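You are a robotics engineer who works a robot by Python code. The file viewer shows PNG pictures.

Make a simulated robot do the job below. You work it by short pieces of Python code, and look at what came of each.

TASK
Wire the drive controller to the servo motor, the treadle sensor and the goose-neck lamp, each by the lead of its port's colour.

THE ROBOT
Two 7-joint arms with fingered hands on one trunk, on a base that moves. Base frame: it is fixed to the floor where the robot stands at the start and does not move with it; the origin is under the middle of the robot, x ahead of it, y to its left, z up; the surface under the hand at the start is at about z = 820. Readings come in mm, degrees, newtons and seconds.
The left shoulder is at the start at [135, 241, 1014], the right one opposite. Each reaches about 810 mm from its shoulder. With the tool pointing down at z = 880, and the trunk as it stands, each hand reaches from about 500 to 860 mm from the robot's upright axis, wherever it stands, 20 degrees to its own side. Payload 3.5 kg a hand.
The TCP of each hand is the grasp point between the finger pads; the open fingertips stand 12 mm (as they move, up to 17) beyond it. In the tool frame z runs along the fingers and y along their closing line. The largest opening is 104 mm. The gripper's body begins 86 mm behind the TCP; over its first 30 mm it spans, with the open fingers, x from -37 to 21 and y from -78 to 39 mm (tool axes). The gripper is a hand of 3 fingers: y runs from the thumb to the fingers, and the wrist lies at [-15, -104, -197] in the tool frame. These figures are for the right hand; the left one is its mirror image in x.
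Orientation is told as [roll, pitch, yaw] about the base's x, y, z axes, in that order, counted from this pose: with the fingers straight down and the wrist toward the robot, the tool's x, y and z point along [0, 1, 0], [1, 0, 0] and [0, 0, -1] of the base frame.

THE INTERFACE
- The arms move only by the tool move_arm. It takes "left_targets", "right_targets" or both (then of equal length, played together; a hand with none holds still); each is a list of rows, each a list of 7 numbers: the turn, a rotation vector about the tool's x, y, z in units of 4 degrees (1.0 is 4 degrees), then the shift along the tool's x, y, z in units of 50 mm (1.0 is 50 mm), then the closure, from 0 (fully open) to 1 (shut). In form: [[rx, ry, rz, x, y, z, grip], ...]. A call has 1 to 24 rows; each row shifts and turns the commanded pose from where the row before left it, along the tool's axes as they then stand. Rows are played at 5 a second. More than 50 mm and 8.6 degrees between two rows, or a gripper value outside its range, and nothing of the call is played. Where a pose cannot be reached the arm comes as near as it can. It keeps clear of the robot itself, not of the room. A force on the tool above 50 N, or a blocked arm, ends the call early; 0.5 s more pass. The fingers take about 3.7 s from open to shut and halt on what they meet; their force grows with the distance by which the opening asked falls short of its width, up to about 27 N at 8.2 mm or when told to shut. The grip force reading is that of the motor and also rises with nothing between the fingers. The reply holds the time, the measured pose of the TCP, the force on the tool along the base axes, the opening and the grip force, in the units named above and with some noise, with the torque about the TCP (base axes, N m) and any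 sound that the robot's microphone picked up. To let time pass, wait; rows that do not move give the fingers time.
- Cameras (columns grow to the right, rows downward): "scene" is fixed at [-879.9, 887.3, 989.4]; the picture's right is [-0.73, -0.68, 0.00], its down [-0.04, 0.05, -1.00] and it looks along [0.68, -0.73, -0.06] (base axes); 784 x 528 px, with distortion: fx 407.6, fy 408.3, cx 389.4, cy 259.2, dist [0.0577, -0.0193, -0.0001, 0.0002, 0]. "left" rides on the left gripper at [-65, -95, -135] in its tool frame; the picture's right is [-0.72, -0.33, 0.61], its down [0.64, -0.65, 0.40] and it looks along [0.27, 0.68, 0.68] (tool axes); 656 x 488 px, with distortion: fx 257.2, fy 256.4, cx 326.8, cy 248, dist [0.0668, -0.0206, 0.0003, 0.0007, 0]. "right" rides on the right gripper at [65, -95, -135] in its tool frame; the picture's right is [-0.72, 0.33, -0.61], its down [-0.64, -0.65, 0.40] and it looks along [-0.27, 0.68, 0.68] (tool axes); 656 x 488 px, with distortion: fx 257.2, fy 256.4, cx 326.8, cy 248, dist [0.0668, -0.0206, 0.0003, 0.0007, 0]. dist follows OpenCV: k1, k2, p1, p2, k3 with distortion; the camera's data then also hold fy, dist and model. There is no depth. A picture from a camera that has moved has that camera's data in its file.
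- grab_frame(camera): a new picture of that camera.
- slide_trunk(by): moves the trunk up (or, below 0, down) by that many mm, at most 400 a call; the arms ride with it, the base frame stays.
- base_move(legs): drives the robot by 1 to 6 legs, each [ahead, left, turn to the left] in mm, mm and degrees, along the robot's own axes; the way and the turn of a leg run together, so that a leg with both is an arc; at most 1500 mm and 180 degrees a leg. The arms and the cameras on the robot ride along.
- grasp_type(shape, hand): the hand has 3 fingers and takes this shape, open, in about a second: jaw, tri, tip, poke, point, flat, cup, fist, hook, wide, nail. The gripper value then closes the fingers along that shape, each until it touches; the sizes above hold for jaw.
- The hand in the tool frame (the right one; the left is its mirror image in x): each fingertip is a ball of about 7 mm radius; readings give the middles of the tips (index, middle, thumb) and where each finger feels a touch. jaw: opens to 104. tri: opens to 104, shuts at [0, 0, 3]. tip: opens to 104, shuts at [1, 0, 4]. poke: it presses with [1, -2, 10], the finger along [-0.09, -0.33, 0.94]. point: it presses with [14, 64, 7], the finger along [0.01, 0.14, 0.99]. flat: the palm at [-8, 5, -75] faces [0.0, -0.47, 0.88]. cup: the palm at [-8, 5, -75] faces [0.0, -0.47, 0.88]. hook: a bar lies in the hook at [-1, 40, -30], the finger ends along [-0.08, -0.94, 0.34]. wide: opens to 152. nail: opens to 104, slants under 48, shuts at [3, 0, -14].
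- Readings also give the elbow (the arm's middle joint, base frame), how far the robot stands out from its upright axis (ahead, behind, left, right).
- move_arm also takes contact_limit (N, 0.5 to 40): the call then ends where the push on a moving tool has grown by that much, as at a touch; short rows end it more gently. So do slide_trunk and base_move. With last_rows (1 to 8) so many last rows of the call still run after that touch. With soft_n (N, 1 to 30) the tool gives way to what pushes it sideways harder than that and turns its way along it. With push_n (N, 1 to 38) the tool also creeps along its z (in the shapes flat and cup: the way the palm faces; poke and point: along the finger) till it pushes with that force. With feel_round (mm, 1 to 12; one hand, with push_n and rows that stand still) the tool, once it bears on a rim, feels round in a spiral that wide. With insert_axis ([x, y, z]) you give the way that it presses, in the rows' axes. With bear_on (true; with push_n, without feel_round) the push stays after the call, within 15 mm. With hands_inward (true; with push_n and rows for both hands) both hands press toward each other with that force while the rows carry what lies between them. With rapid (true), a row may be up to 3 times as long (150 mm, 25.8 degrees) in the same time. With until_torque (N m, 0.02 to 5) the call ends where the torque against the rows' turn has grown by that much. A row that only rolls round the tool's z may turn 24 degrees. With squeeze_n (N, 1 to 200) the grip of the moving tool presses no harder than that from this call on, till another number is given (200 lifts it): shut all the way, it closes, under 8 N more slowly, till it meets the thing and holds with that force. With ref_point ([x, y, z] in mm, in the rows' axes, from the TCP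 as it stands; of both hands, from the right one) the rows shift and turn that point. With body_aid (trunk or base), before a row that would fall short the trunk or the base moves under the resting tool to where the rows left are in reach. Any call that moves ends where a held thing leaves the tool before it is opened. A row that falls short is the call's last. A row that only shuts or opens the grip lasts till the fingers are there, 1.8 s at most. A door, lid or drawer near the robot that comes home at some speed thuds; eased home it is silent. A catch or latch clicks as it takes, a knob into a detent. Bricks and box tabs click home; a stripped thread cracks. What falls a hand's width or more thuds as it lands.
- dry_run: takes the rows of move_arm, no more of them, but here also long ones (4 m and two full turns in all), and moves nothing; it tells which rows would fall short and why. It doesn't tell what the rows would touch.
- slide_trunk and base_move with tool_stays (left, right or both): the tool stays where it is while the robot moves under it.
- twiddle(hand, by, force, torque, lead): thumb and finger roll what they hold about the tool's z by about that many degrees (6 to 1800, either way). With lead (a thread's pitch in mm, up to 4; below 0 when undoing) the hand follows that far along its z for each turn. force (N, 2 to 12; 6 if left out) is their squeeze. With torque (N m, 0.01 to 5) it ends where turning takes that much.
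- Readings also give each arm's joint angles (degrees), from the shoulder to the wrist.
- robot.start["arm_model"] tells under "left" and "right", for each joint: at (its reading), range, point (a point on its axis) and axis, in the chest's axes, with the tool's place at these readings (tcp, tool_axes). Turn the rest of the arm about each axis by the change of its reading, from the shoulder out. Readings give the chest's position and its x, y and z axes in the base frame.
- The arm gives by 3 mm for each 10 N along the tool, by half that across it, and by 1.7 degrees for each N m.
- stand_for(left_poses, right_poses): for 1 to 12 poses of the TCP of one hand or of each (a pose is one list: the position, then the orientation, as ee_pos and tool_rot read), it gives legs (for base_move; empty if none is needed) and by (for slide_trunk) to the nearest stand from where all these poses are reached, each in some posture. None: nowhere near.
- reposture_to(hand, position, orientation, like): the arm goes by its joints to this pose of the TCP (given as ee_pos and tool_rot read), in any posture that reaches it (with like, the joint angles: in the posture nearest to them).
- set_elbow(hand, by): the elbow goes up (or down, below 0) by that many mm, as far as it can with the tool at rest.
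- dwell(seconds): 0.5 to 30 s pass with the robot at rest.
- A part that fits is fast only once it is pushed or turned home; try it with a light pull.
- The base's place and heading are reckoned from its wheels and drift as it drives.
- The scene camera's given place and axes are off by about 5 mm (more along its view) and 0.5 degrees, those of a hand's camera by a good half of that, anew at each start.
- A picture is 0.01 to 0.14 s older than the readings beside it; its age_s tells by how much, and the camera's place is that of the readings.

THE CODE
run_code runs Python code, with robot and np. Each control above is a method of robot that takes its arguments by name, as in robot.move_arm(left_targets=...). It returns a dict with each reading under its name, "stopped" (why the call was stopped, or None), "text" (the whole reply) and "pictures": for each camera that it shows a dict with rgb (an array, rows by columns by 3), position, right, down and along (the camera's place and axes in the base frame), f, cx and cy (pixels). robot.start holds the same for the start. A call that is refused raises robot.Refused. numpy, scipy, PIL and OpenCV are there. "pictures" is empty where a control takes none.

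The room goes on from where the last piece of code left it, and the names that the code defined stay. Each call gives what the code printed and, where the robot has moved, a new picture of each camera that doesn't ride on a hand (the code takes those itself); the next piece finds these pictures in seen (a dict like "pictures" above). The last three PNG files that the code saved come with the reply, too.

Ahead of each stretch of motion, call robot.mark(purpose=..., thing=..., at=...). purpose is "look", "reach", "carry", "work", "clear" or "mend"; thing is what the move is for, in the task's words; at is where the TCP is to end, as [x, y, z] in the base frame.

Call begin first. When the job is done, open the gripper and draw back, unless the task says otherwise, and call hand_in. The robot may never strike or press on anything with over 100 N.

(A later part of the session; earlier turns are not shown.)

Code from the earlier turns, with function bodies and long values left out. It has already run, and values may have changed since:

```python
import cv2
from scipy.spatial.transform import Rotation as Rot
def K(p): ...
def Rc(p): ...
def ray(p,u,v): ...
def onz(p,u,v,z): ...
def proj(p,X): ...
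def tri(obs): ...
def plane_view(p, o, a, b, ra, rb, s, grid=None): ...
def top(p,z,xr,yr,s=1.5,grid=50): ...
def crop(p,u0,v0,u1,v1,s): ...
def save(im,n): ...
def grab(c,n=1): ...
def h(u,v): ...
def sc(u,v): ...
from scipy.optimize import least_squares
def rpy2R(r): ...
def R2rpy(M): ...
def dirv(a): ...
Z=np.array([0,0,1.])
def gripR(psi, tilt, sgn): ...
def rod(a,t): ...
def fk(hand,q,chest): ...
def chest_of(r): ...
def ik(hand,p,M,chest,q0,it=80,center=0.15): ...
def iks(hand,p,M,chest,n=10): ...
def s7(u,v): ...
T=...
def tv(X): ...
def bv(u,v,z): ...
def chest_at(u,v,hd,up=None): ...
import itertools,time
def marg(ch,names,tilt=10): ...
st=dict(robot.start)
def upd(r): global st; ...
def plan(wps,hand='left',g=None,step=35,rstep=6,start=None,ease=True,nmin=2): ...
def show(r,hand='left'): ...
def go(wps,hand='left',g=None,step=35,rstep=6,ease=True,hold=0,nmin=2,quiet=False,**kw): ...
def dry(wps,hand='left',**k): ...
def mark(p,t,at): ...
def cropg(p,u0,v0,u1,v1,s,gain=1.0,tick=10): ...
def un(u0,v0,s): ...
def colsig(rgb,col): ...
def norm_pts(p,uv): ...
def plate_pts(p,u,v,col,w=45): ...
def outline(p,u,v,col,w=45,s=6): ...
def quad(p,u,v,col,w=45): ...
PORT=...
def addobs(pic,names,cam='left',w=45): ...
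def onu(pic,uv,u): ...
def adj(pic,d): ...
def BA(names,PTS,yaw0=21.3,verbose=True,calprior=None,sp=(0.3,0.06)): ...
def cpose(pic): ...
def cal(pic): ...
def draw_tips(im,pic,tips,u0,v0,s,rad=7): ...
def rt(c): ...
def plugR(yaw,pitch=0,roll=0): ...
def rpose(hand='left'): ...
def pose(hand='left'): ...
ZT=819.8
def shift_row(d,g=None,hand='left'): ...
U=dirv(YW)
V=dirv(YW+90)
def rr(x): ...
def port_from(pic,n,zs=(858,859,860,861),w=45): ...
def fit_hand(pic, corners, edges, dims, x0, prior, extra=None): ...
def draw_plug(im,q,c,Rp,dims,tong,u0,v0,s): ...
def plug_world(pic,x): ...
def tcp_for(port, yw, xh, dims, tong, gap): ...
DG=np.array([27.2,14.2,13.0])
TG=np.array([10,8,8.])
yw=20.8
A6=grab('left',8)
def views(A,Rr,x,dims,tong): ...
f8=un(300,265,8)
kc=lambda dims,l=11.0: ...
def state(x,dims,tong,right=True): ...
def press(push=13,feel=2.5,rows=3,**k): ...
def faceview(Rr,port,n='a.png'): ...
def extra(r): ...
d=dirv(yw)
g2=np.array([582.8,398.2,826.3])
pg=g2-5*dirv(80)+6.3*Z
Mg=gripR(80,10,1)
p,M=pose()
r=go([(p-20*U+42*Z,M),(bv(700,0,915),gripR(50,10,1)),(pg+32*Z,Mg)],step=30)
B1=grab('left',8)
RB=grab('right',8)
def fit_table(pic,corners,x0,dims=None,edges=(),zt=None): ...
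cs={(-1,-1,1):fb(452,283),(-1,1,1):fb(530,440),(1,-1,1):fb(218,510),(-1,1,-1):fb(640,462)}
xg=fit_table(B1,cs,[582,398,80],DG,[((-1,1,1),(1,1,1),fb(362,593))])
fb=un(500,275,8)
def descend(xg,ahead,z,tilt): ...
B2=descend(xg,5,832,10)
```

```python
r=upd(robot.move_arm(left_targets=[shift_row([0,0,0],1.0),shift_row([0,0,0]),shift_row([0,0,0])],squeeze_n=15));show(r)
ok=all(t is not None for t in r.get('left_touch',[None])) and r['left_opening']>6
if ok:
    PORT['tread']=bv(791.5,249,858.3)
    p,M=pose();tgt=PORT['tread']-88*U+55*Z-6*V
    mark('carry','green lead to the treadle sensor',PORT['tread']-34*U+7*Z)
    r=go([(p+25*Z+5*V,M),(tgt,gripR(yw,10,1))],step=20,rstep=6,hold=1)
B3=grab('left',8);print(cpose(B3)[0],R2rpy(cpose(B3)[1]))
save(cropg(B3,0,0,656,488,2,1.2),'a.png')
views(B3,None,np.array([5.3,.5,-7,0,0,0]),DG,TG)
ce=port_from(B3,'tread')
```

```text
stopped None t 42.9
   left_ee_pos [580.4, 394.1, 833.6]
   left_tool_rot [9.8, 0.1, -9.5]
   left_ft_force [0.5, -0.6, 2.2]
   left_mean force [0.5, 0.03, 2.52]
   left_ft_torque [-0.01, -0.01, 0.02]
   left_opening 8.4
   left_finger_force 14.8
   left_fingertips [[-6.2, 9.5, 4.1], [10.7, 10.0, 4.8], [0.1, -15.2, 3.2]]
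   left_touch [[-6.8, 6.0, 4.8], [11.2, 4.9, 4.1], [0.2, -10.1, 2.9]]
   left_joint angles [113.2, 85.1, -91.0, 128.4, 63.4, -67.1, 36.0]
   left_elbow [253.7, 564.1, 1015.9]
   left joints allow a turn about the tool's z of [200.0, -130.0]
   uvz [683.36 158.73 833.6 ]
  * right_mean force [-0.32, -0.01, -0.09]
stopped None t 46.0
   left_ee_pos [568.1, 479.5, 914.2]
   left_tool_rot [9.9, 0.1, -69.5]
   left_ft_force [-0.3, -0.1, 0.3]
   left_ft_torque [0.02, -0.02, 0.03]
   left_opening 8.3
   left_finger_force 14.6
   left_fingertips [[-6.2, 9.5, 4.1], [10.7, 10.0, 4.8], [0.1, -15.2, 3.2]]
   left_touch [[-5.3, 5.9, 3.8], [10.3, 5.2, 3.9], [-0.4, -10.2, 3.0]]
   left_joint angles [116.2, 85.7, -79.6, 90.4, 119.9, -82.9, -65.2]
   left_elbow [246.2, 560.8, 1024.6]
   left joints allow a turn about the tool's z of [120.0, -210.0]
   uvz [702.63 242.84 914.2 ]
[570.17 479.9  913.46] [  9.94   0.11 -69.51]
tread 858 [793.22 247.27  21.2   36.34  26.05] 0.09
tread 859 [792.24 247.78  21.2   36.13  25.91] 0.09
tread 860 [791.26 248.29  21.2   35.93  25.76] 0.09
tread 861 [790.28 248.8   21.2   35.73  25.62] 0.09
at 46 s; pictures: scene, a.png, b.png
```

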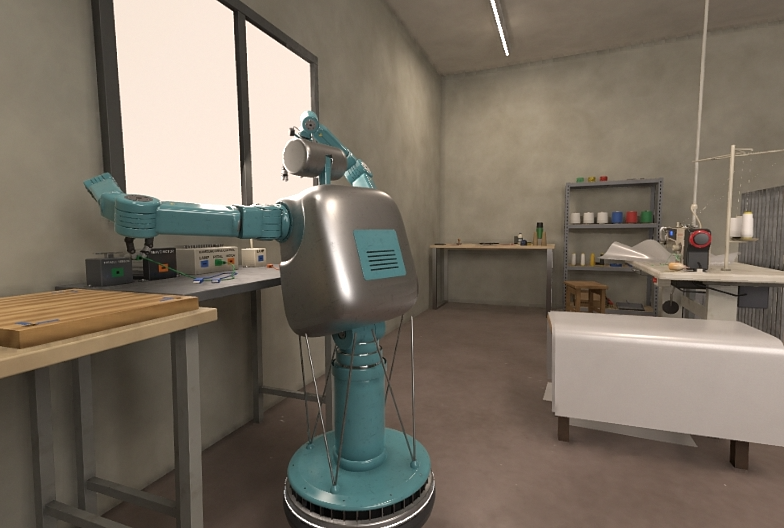

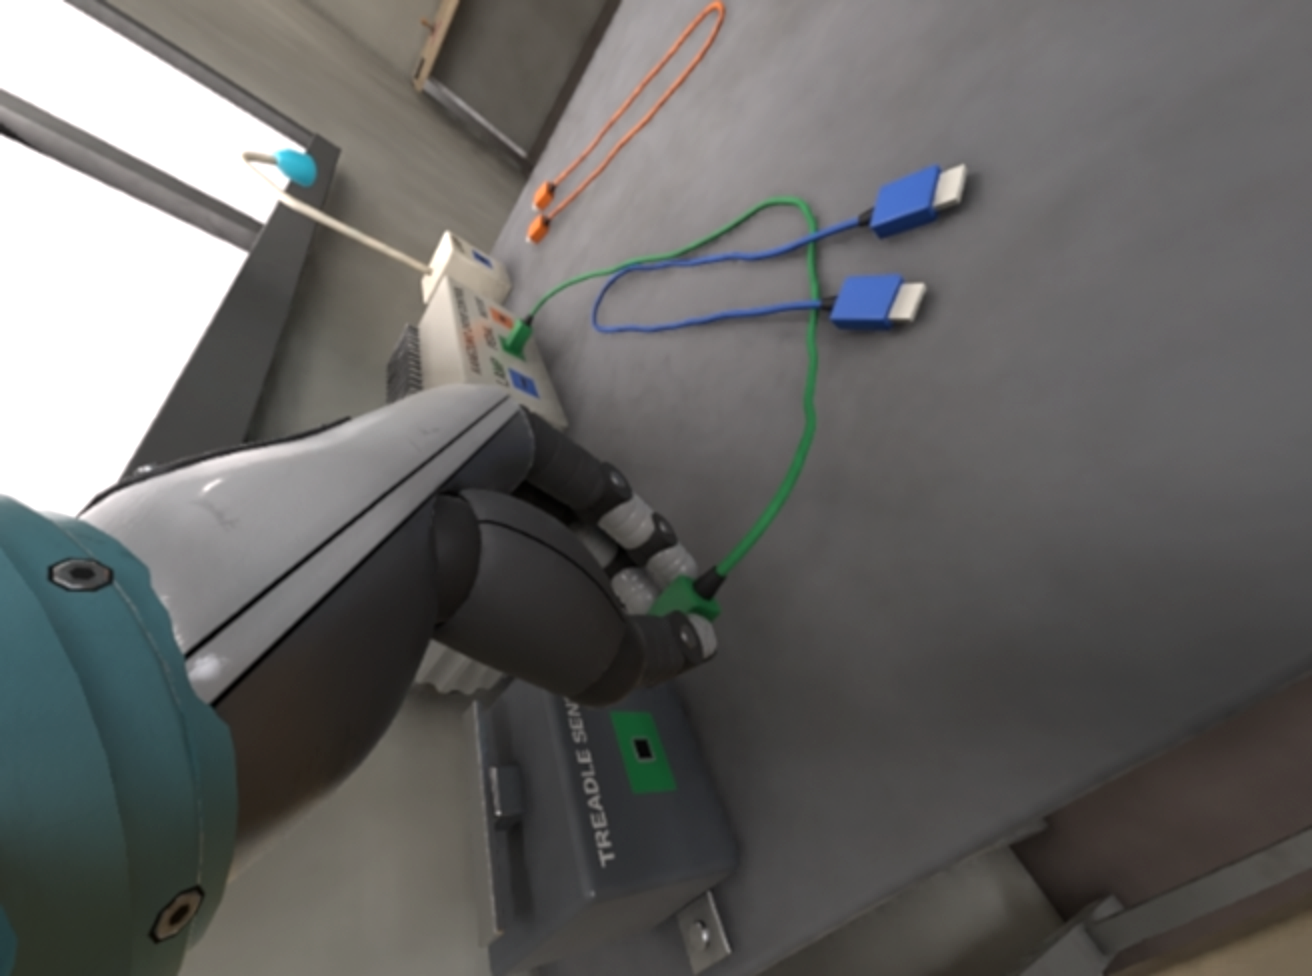

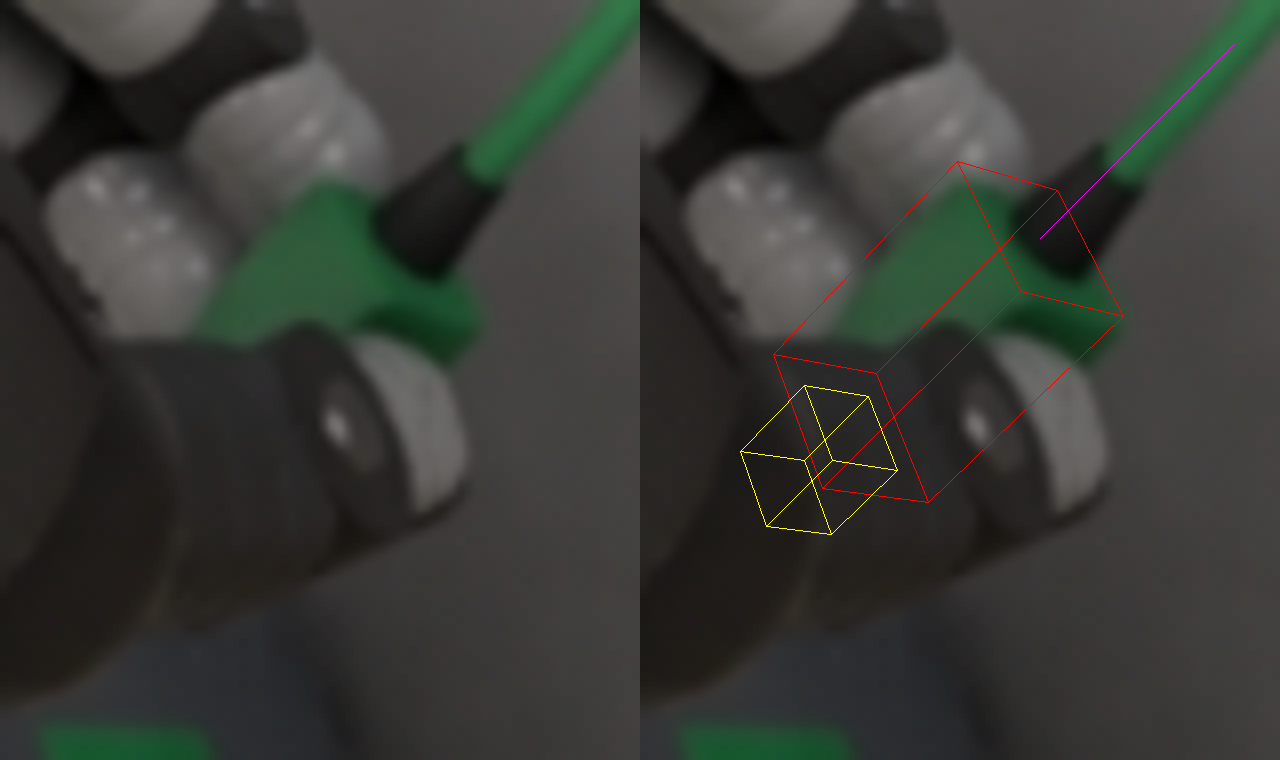

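```python
xh=fit_hand(B3,{(-1,-1,1):f8(328,171),(-1,1,1):f8(386,303),(-1,1,-1):f8(490,325),kc(DG):f8(487,164)},[((-1,-1,1),(1,-1,1),f8(202,312))],DG,[5.0,2.3,-7,0,0,0],[1.5,.7,.8,1.5,3,3])
PORT['tread']=bv(792.6,247.6,858.6);yw=21.0;d=dirv(yw)
xh[5]=0
tp=tcp_for(PORT['tread'],yw,xh,DG,TG,5);print(tv(tp[0]),dry([tp,(tp[0]+25*d,tp[1])]))
r=go([tp],step=14,hold=2)
B4,_=state(xh,DG,TG,False)
def portview(A,port,n='a.png',l=45):
    im=np.clip(plane_view(cal(A),port,-V,-Z,(-l,25),(-30,45),10)*1.6,0,255).astype(np.uint8)
    cv2.rectangle(im,((l-18)*10,170),((l+18)*10,430),(255,0,0),1);save(im,n)
portview(B4,PORT['tread'])
```

```text
in hand [ 4.94  2.16 -7.43  0.71 -1.96  1.68] sd [0.44 0.45 0.57 0.94 1.24 1.26] res [-1.18  0.5  -0.18 -0.27  1.4   0.46  0.52 -0.04 -0.75]
[758.78 245.56 865.86] every row is in reach
left fingertips at the last pose, as now bent (base frame): [[640.0, 500.0, 860.0], [656.0, 506.0, 864.0], [637.0, 525.0, 862.0]]
stopped None t 48.3
   left_ee_pos [618.7, 502.4, 865.6]
   left_tool_rot [11.9, 0.1, -69.6]
   left_ft_force [-0.3, 0.2, -0.4]
   left_mean force [0.1, -0.2, -0.58]
   left_ft_torque [0.01, 0.0, -0.03]
   left_opening 8.3
   left_finger_force 14.8
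   left_fingertips [[-6.2, 9.5, 4.1], [10.7, 10.0, 4.8], [0.1, -15.2, 3.2]]
   left_touch [[-6.6, 5.7, 3.8], [9.6, 5.0, 4.3], [-0.4, -10.8, 3.3]]
   left_joint angles [114.6, 79.3, -87.9, 78.1, 121.2, -75.9, -76.5]
   left_elbow [283.7, 554.7, 1023.0]
   left joints allow a turn about the tool's z of [110.0, -220.0]
   uvz [758.08 245.99 865.6 ]
  * right_mean force [-0.03, -0.11, -0.01]
tcp [758.6  245.83 864.93] tip [787.43 248.01 857.75] F uvz [ 0.02 -0.22 -0.58]
at 49 s; pictures: scene, b.png, a.png
```

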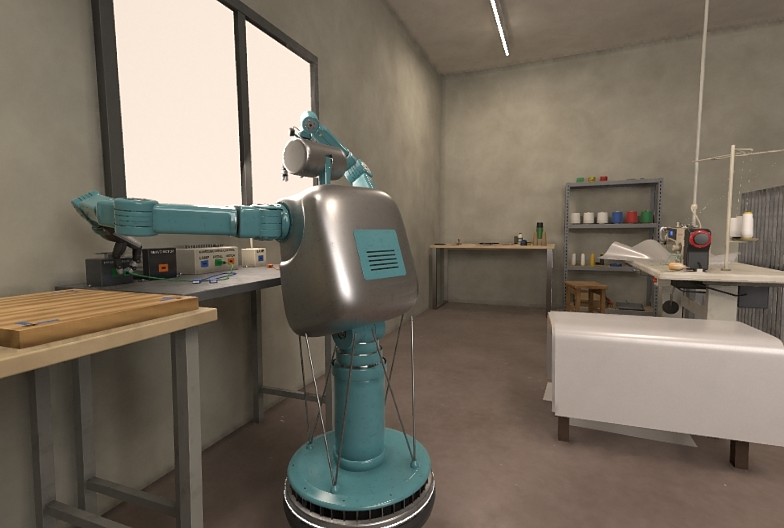

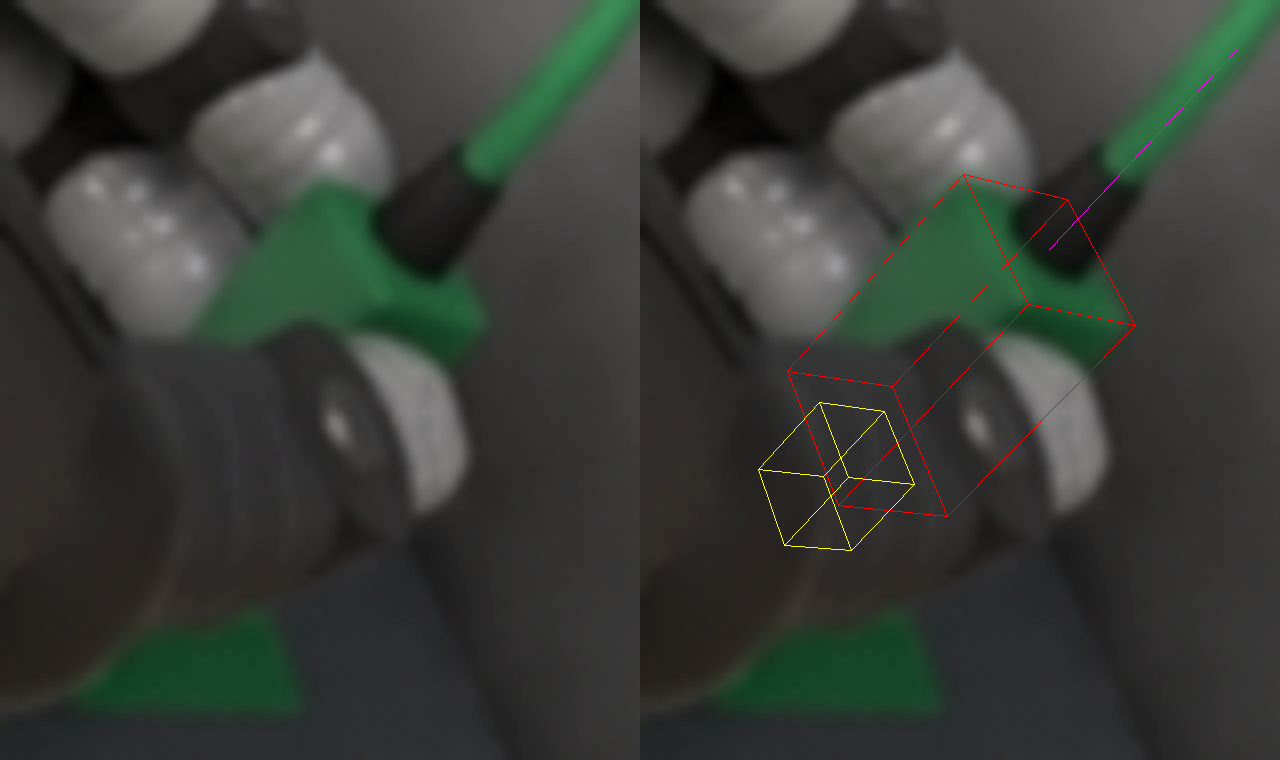

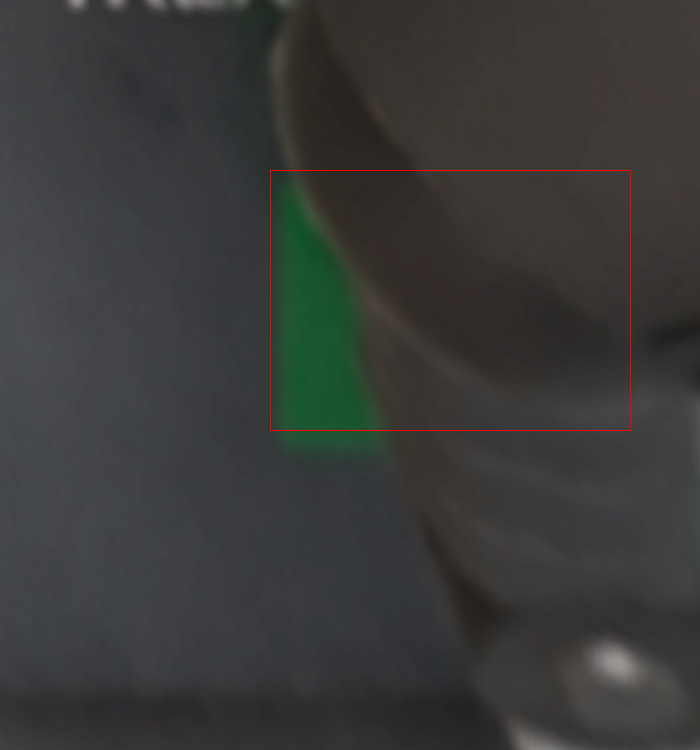

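```python
mark('work','green lead into the treadle sensor',pose()[0]+14*d)
r=upd(robot.move_arm(left_targets=[shift_row(1.5*d-0.5*V)]*2+[shift_row(1.2*d)]*4,contact_limit=4));extra(r);print(tv(pose()[0]),tv(np.array(r['left_ft_force'])))
r=press(push=20,feel=2.5,squeeze_n=18)
B5,_=state(xh,DG,TG,False);portview(B5,bv(791.5,247,857.7))
```

```text
['time_s: 50.4', "stopped in row 6 (left hand): the force on the tool changed by as much as was asked; the commanded pose now lies on the row's line, as far along as the tool got"]
[765.91 244.84 866.  ] [-0.31 -0.52 -0.5 ]
stopped stopped in row 3 (left hand): it sank and bears again, or is held from two sides; the commanded pose is now the measured one t 56.4
   left_ee_pos [633.1, 506.4, 867.4]
   left_tool_rot [8.2, -0.8, -71.9]
   left_ft_force [-4.7, -2.9, 0.0]
   left_mean force [-7.33, -3.6, 0.1]
   left_ft_torque [0.0, 0.02, -0.05]
   left_opening 9.4
   left_finger_force 18.0
   left_fingertips [[-4.0, 10.7, 3.8], [9.6, 8.5, 4.4], [-4.1, -13.0, 3.6]]
   left_touch [[-5.0, 6.6, 3.1], [9.8, 5.3, 4.3], [-3.1, -9.0, 3.3]]
   left_joint angles [113.1, 72.3, -86.0, 65.6, 123.6, -83.1, -81.3]
   left_elbow [317.7, 542.1, 1025.6]
   left joints allow a turn about the tool's z of [50.0, -240.0]
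   uvz [772.96 244.53 867.4 ]
  * right_mean force [-0.06, -0.03, -0.02]
  * the left tool went since the first touch [7.2, 2.8, 0.9]
  * heard snap
  * stopped in row 3 (left hand) it sank and bears again, or is held from two sides; the commanded pose is now the measured one
['time_s: 56.4', "left joints allow a turn about the tool's z of: [50.0, -240.0]", 'the left tool went since the first touch: [7.2, 2.8, 0.9]', 'heard: snap', 'stopped in row 3 (left hand): it sank and bears again, or is held from two sides; the commanded pose is now the measured one']
tcp [774.26 244.47 866.04] tip [802.63 245.2  856.95] F uvz [-8.13 -0.72  0.1 ]
at 56 s; pictures: scene, b.png, a.png
```

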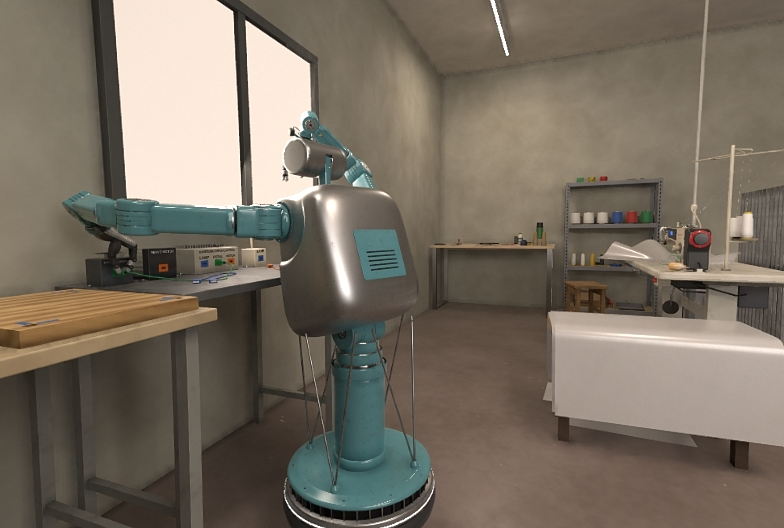

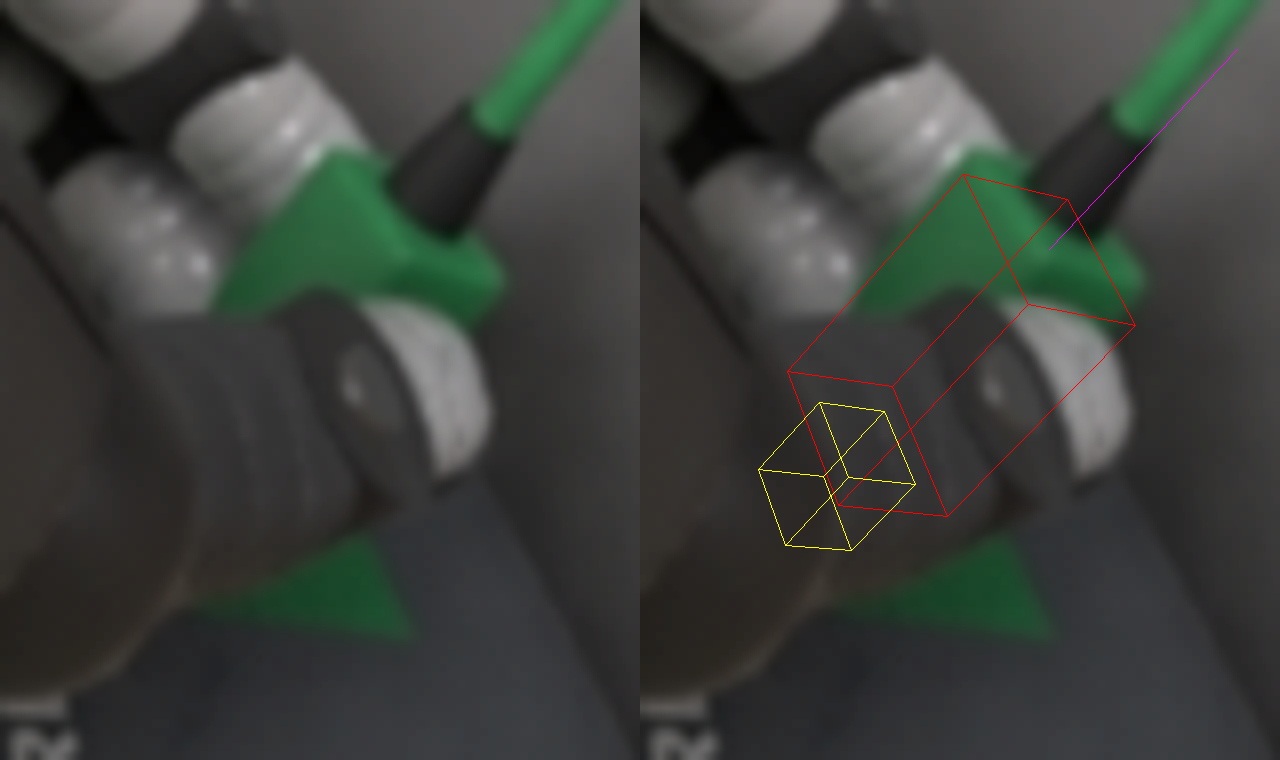

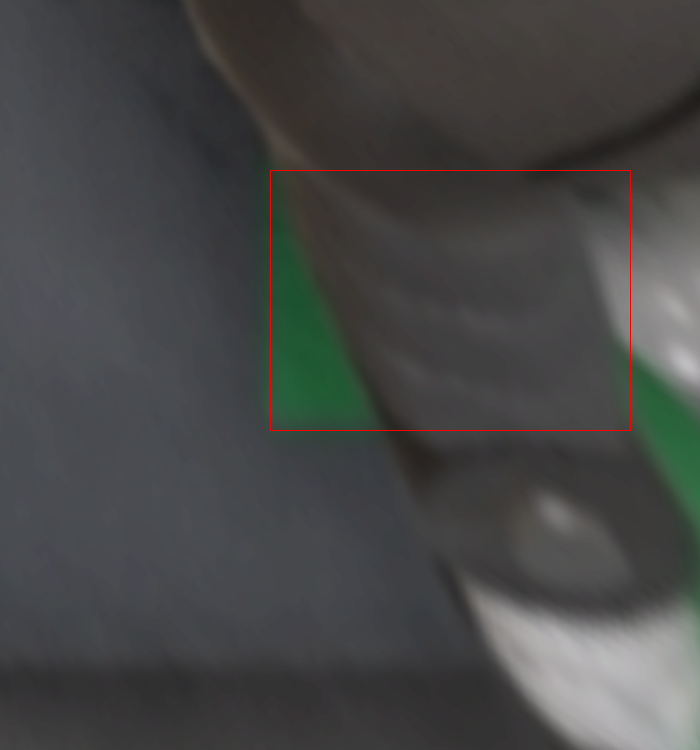

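```python
def pull(mm):
    r=upd(robot.move_arm(left_targets=[shift_row(-mm/3*d)]*3+[shift_row(0*d)]*2));extra(r);print('F',tv(np.array(r['left_mean force'])),tv(np.array(r['left_ft_force'])),'tcp',tv(pose()[0]));return r
r=pull(5.5)
B5,_=state(xh,DG,TG,False)
```

```text
['time_s: 57.6']
F [4.27 0.95 0.64] [4.75 1.49 2.  ] tcp [772.02 244.13 865.67]
tcp [772.02 244.13 865.67] tip [800.43 245.09 856.74] F uvz [4.27 0.95 0.64]
at 58 s; pictures: scene, b.png
```

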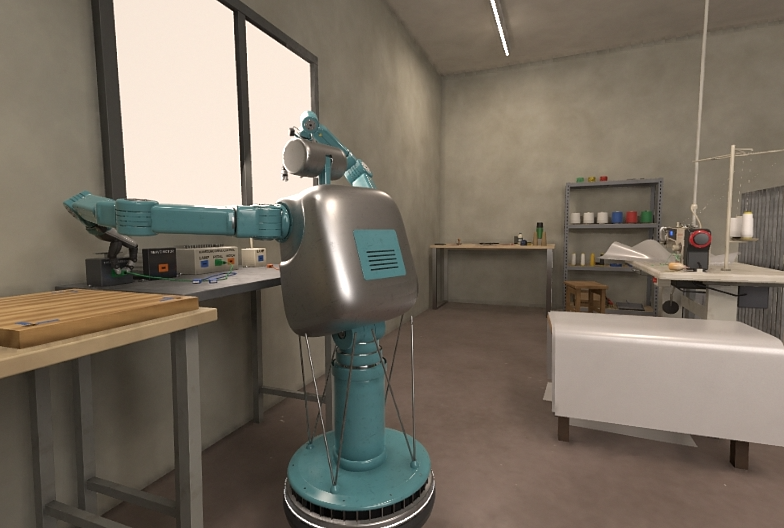

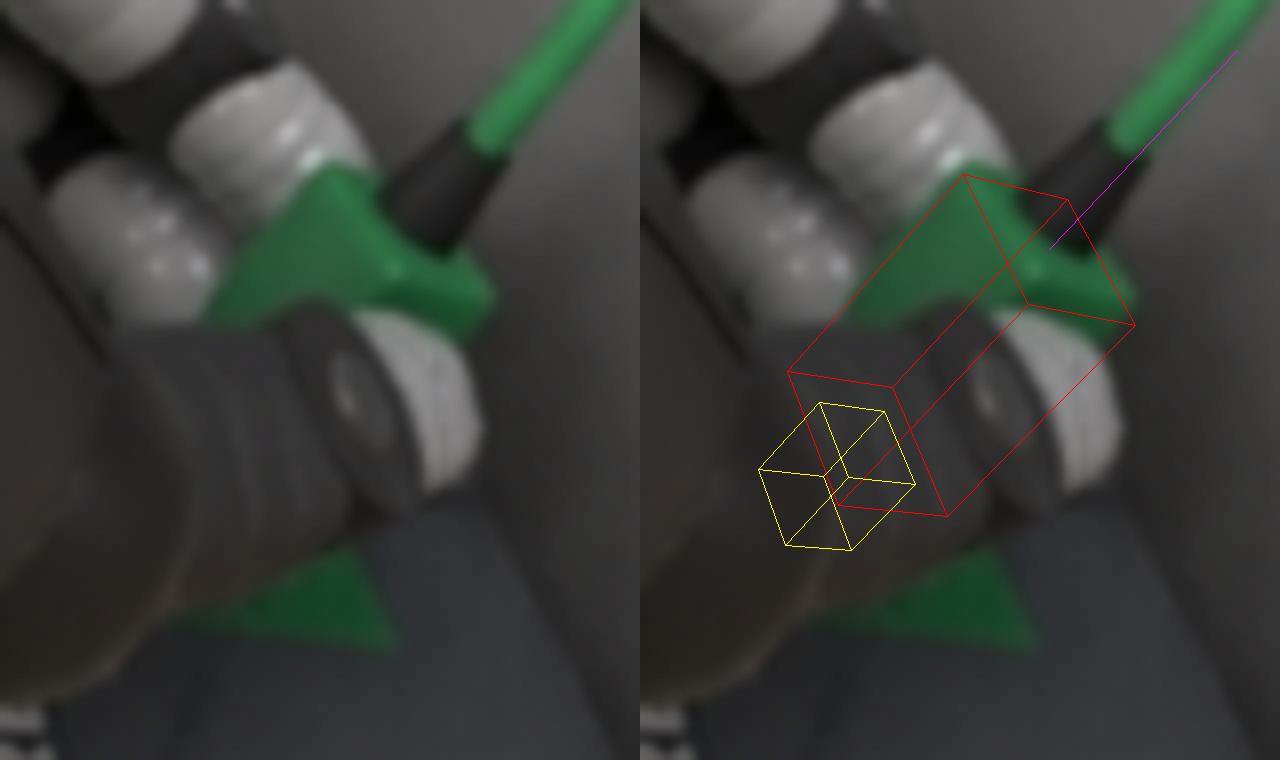

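```python
p,M=pose()
up=bv(690,215,960)
mark('clear','green lead',up)
r=upd(robot.move_arm(left_targets=[shift_row(1.5*d),shift_row(1.5*d),shift_row(0*d,0.64)]));extra(r);print(r['left_opening'])
p,M=pose()
r=go([(p-20*U+42*Z,M),(up,gripR(yw,8,1))],step=30)
B6=grab('left',6)
save(cropg(B6,0,0,656,488,2,1.2),'a.png')
save(cropg(B3,400,72,495,175,10,1.4),'b.png')
save(cropg(A6,292,92,347,172,13,1.0),'c.png')
```

```text
['time_s: 59.5']
34.8
stopped None t 61.4
   left_ee_pos [566.7, 449.6, 958.5]
   left_tool_rot [7.9, 0.2, -68.7]
   left_ft_force [-0.1, -0.5, 0.7]
   left_ft_torque [0.0, 0.04, -0.03]
   left_opening 34.8
   left_finger_force 0.0
   left_fingertips [[-5.6, 24.6, 4.0], [10.0, 26.0, 4.1], [0.3, -27.9, 3.5]]
   left_joint angles [122.3, 81.8, -78.0, 91.6, 119.7, -88.3, -55.1]
   left_elbow [266.2, 558.9, 1036.2]
   left joints allow a turn about the tool's z of [120.0, -130.0]
   uvz [690.56 215.45 958.5 ]
at 61 s; pictures: scene, a.png, b.png, c.png
```

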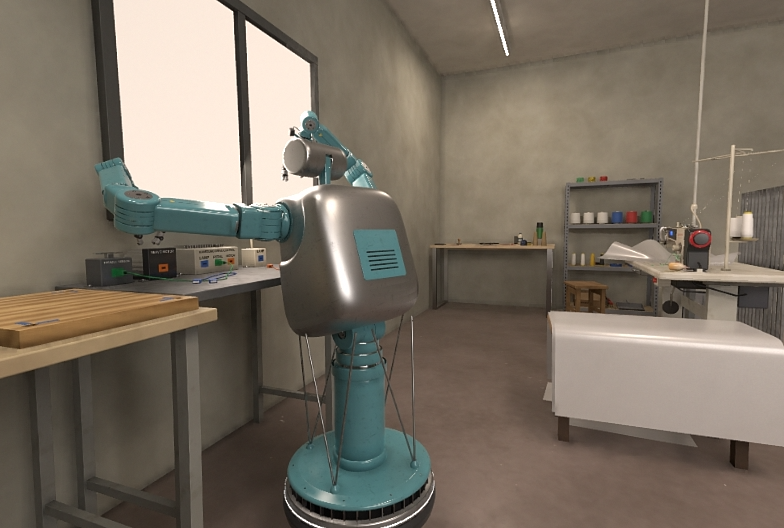

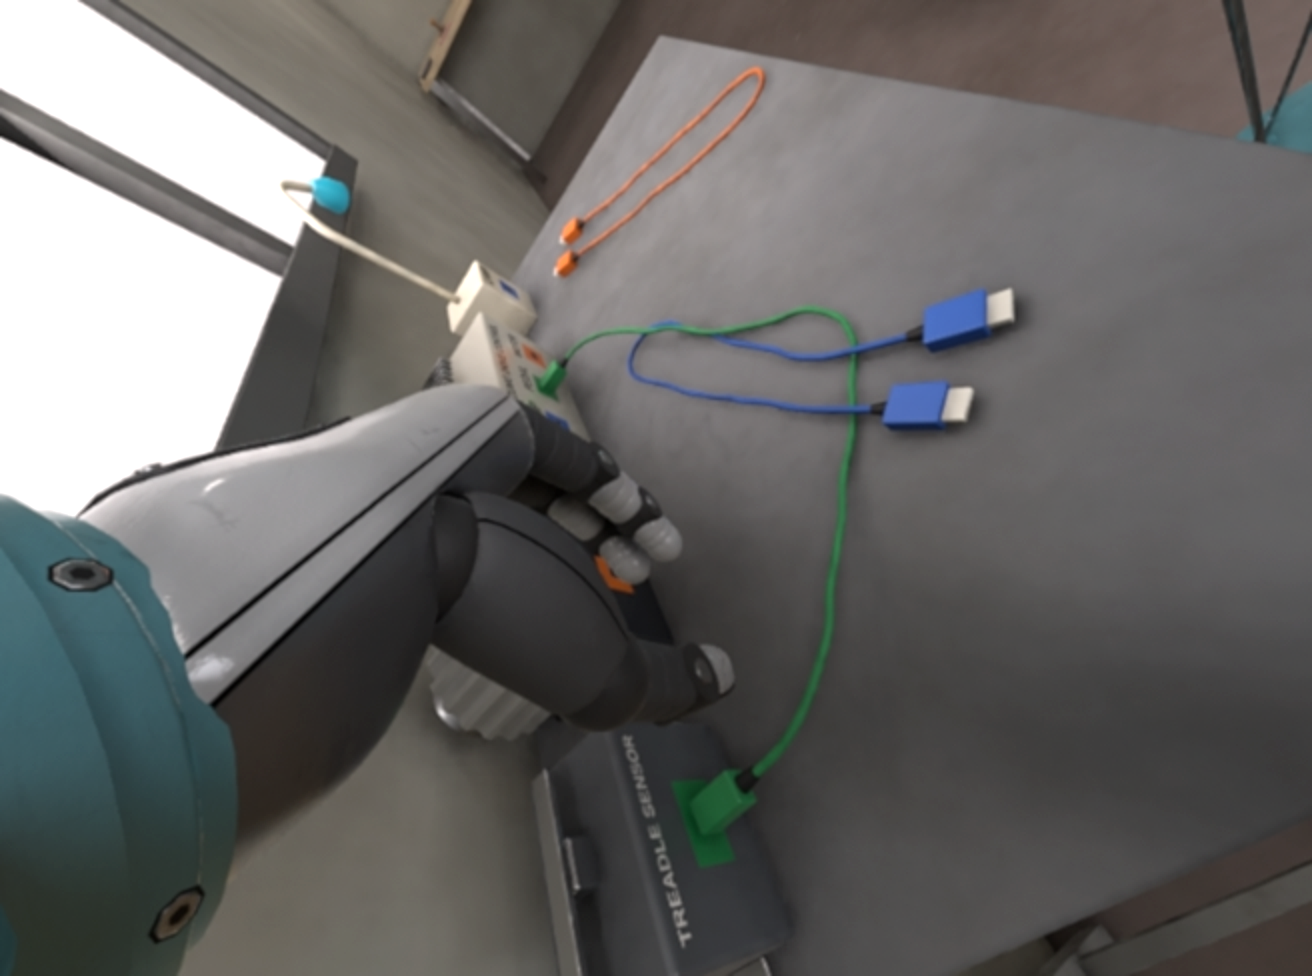

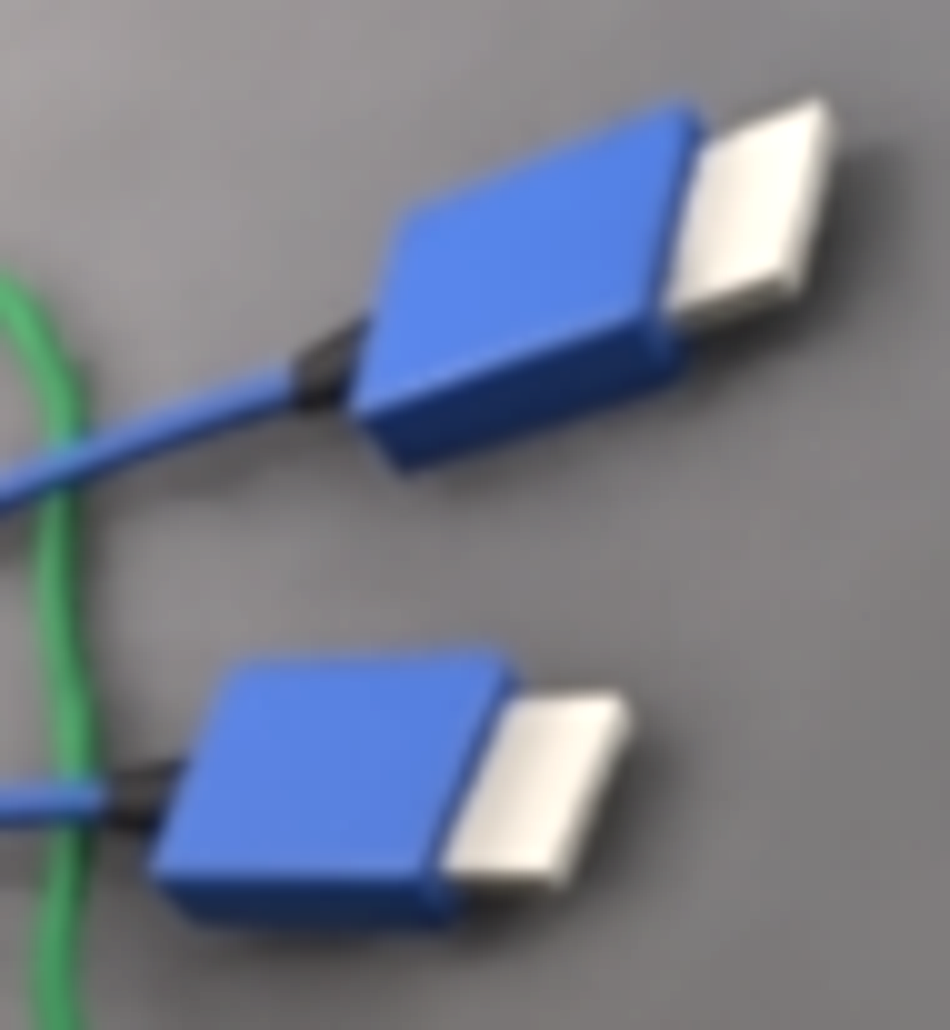

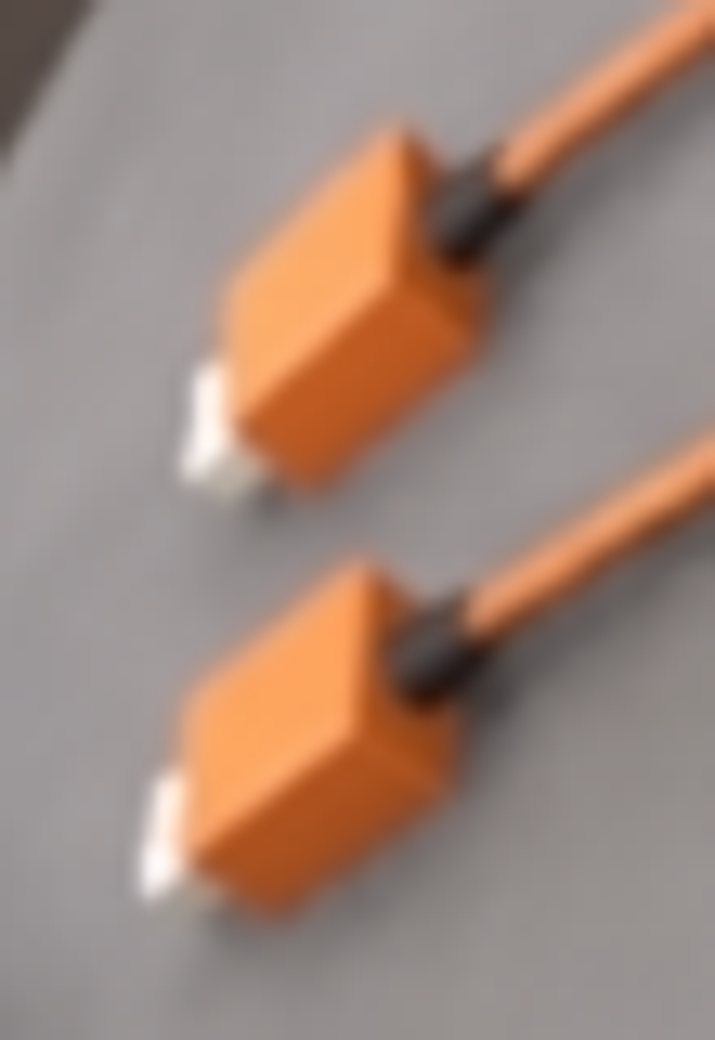

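```python
fb=un(400,72,10)
xb2=fit_table(B3,{(-1,1,1):fb(405,212),(1,1,1):fb(690,92),(1,-1,1):fb(642,315),(-1,-1,1):fb(350,418),(-1,-1,-1):fb(405,478),(1,-1,-1):fb(688,378)},[465,292,141,28,24,9])
xb1=fit_table(B3,{(-1,1,1):fb(235,660),(1,1,1):fb(503,648),(1,-1,1):fb(422,875),(-1,-1,1):fb(148,875),(-1,-1,-1):fb(200,930),(1,-1,-1):fb(462,930)},[500,337,141,28,24,9])
for uv in [fb(820,95),fb(782,272),fb(668,315),fb(700,150)]: print(plugR(xb2[2]).T@(onz(cal(B3),*uv,ZT+xb2[5]/2+2)-np.r_[xb2[:2],ZT]))
fb=un(292,92,13)
xo2=fit_table(A6,{(-1,-1,1):fb(402,115),(-1,1,1):fb(393,285),(1,-1,1):fb(222,292),(1,1,1):fb(225,432),(1,1,-1):fb(315,495),(-1,1,-1):fb(492,345)},[800,-160,-12,28,20,12])
xo1=fit_table(A6,{(-1,-1,1):fb(368,550),(-1,1,1):fb(355,735),(1,-1,1):fb(182,705),(1,1,1):fb(182,862),(1,1,-1):fb(282,922),(-1,1,-1):fb(462,792)},[812,-105,-12,28,20,12])
for uv in [fb(165,770),fb(138,892)]: print(plugR(xo1[2]).T@(onz(cal(A6),*uv,ZT+xo1[5]/2+2.8)-np.r_[xo1[:2],ZT]))
save(np.clip(plane_view(cal(B1),bv(790.66,89.1,858.3),-V,-Z,(-25,25),(-20,20),16)*1.5,0,255).astype(np.uint8),'b.png')
def topuv(q,ur=(400,830),vr=(-600,330),s=1.5,gain=1.2):
    im=np.clip(plane_view(q,[0,0,ZT+3],-V,-U,(-vr[1],-vr[0]),(-ur[1],-ur[0]),s)*gain,0,255).astype(np.uint8)
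    for x in range(int(np.ceil(ur[0]/50)*50),ur[1]+1,50):
        for y in range(int(np.ceil(vr[0]/50)*50),vr[1]+1,50):
            a,b=int((vr[1]-y)*s),int((ur[1]-x)*s);cv2.circle(im,(a,b),1,(255,255,0),-1)
            cv2.putText(im,str(x),(2,b),0,0.4,(255,255,0),1);cv2.putText(im,str(y),(a-12,12),0,0.4,(255,255,0),1)
    return im
save(topuv(cal(B6)),'a.png')
for n,x in [('b1',xb1),('b2',xb2),('o1',xo1),('o2',xo2)]: T[n]=(np.r_[x[:2],832]-5*dirv(x[2]),x[2])
res=[]
for u,v,hd,up_ in itertools.product([130,170,210],[-270,-310,-350],[-8,2,12],[1180,1260]):
    ms=marg(chest_at(u,v,hd,up_),['b1','b2','o1','o2','motor','lamp'],8)
    res.append((min(ms[0]+10,ms[1]+10,*ms[2:]),u,v,hd,up_,ms))
for r_ in sorted(res,key=lambda r:-r[0])[:12]: print(r_)
```

```text
on table [461.75 293.15 149.84  27.29  22.87  10.53] res [-0.06  0.21  0.27 -0.14 -0.1  -0.38  0.46 -0.05 -0.3   0.1  -0.28  0.29]
on table [494.48 334.22 137.42  29.53  22.31  11.19] res [ 0.19  0.95  0.94 -0.37 -1.17 -0.36 -0.2   0.1   0.1  -0.14  0.16 -0.11]
[23.84  8.27  7.27]
[24.06 -9.74  7.27]
[14.48 -9.86  7.27]
[13.86  7.62  7.27]
on table [ 791.47 -159.06  -11.25   27.48   20.76   12.68] res [-0.01  0.37  0.07 -1.01  0.83 -0.32 -0.24  0.19 -0.16  0.6  -0.46  0.21]
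on table [ 803.62 -103.86  -12.07   27.28   20.54   13.26] res [-0.07  0.31  0.07 -0.89  0.78 -0.26 -0.3   0.16 -0.2   0.49 -0.27  0.24]
[ 23.14 -10.01   9.43]
[26.09  4.04  9.43]
(27, 210, -350, -8, 1260, [27, 18, 53, 58, 27, 63])
(25, 210, -310, 2, 1260, [24, 15, 42, 38, 33, 38])
(24, 170, -270, -8, 1260, [22, 14, 46, 42, 37, 42])
(23, 210, -310, -8, 1260, [22, 13, 53, 54, 40, 56])
(22, 210, -270, 2, 1260, [19, 12, 34, 29, 39, 29])
(20, 210, -270, -8, 1260, [17, 10, 52, 46, 34, 49])
(18, 130, -270, -8, 1180, [17, 8, 41, 43, 28, 34])
(18, 210, -310, 12, 1180, [17, 8, 30, 27, 26, 24])
(18, 210, -350, 2, 1180, [18, 8, 44, 48, 25, 50])
(16, 170, -270, 2, 1180, [14, 6, 33, 30, 31, 26])
(16, 170, -310, -8, 1180, [15, 6, 45, 49, 32, 56])
(16, 210, -350, -8, 1180, [16, 6, 49, 53, 16, 59])
at 61 s; pictures: b.png, a.png
```

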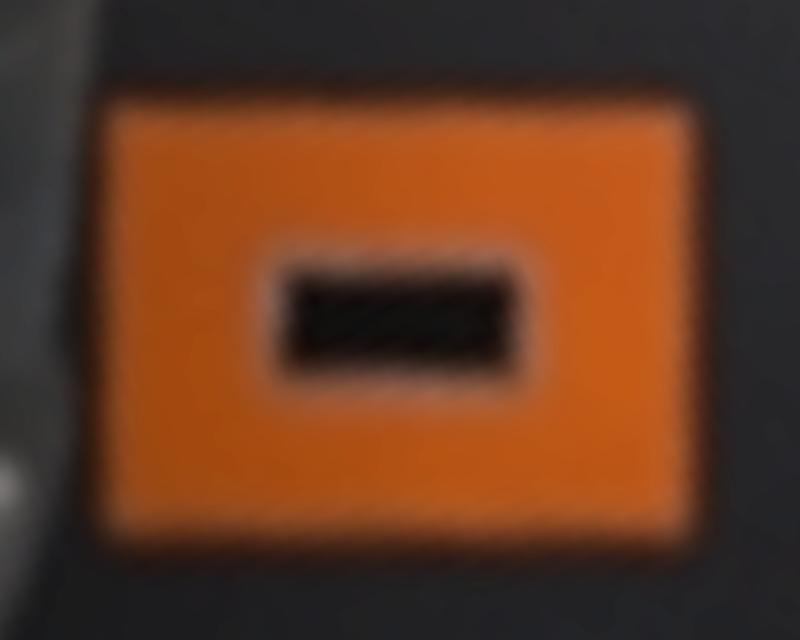

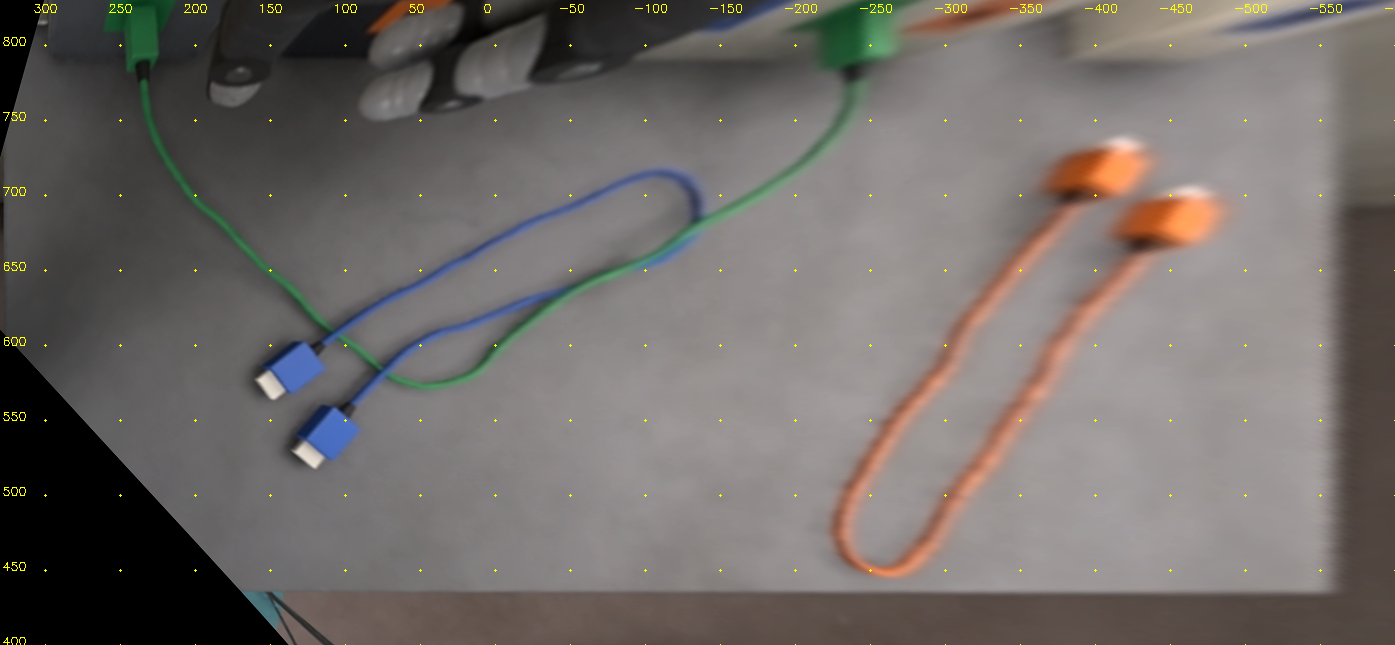

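```python
DO=np.array([27.4,20.3,12.6]);TO=np.array([10,14,6.]);DB=np.array([27.4,23,10.6]);TB=np.array([10,18,4.])
mark('reach','orange lead',T['o1'][0])
r=upd(robot.slide_trunk(by=230,tool_stays='left'));show(r);print(r['chest position'],r['chest axes'],r['right_ee_pos'],r['stands out'],r['trunk travel left (down, up)'])
```

```text
stopped None t 65.2
   left_ee_pos [565.8, 449.1, 958.0]
   left_tool_rot [7.8, 0.3, -68.9]
   left_ft_force [0.0, -0.2, 0.5]
   left_ft_torque [-0.03, 0.02, 0.0]
   left_opening 34.8
   left_finger_force 0.1
   left_fingertips [[-5.6, 24.6, 4.0], [10.0, 26.0, 4.1], [0.3, -27.9, 3.5]]
   left_joint angles [89.7, 69.7, -100.2, 75.1, 128.2, -55.8, -82.0]
   left_elbow [249.6, 537.1, 1227.8]
   uvz [689.54 215.3  958.  ]
[98.4, 24.4, 1250.3] [[0.9955, 0.0006, -0.095], [-0.0006, 1.0, 0.0], [0.095, 0.0, 0.9955]] [543.3, -65.2, 1432.2] [556.0, 240.0, 585.0, 368.0] [-345.0, 409.0]
at 65 s; pictures: scene
```

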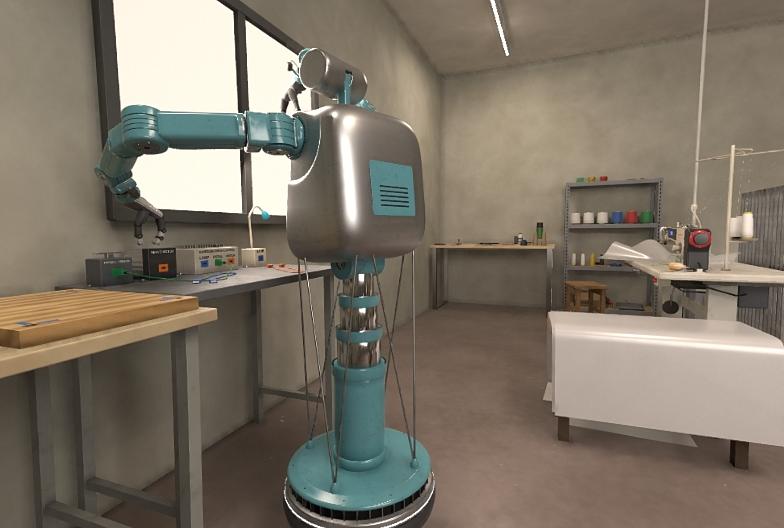

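```python
cp_,cR_=chest_of(st);bx,by,bh=st['robot x, y, heading']
Rb=Rot.from_euler('z',bh,degrees=True).as_matrix()
ch0=(Rb.T@(cp_-[bx,by,0]),Rb.T@cR_);print(ch0,bx,by,bh)
res=[]
for u,v,hd in itertools.product([130,160,190],[-290,-320,-350],[-8,0,8]):
    ms=marg(chest_at(u,v,hd),['b1','b2','o1','o2','motor','lamp'],8)
    res.append((min(ms[0]+15,ms[1]+15,*ms[2:]),u,v,hd,ms))
for r_ in sorted(res,key=lambda r:-r[0])[:12]: print(r_)
```

```text
(array([  37.59,    4.67, 1250.3 ]), array([[ 1.  , -0.  ,  0.09],
       [ 0.  ,  1.  ,  0.  ],
       [-0.1 ,  0.  ,  1.  ]])) 60.8 19.8 -0.1
(30, 190, -350, -8, [25, 17, 54, 56, 30, 61])
(29, 160, -320, -8, [25, 16, 51, 55, 29, 59])
(29, 190, -320, 8, [23, 14, 38, 34, 29, 33])
(28, 160, -290, 0, [22, 13, 42, 38, 33, 38])
(28, 190, -320, -8, [21, 13, 54, 58, 31, 62])
(28, 190, -320, 0, [21, 13, 50, 47, 34, 48])
(27, 160, -290, -8, [21, 12, 51, 52, 37, 54])
(27, 190, -290, 8, [20, 12, 32, 28, 35, 27])
(26, 190, -350, 0, [26, 16, 49, 52, 26, 53])
(25, 190, -290, 0, [18, 10, 46, 42, 39, 43])
(18, 130, -290, -8, [25, 16, 47, 48, 18, 49])
(14, 190, -290, -8, [17, 9, 54, 55, 14, 57])
at 65 s; pictures: none, as the robot has not moved
```

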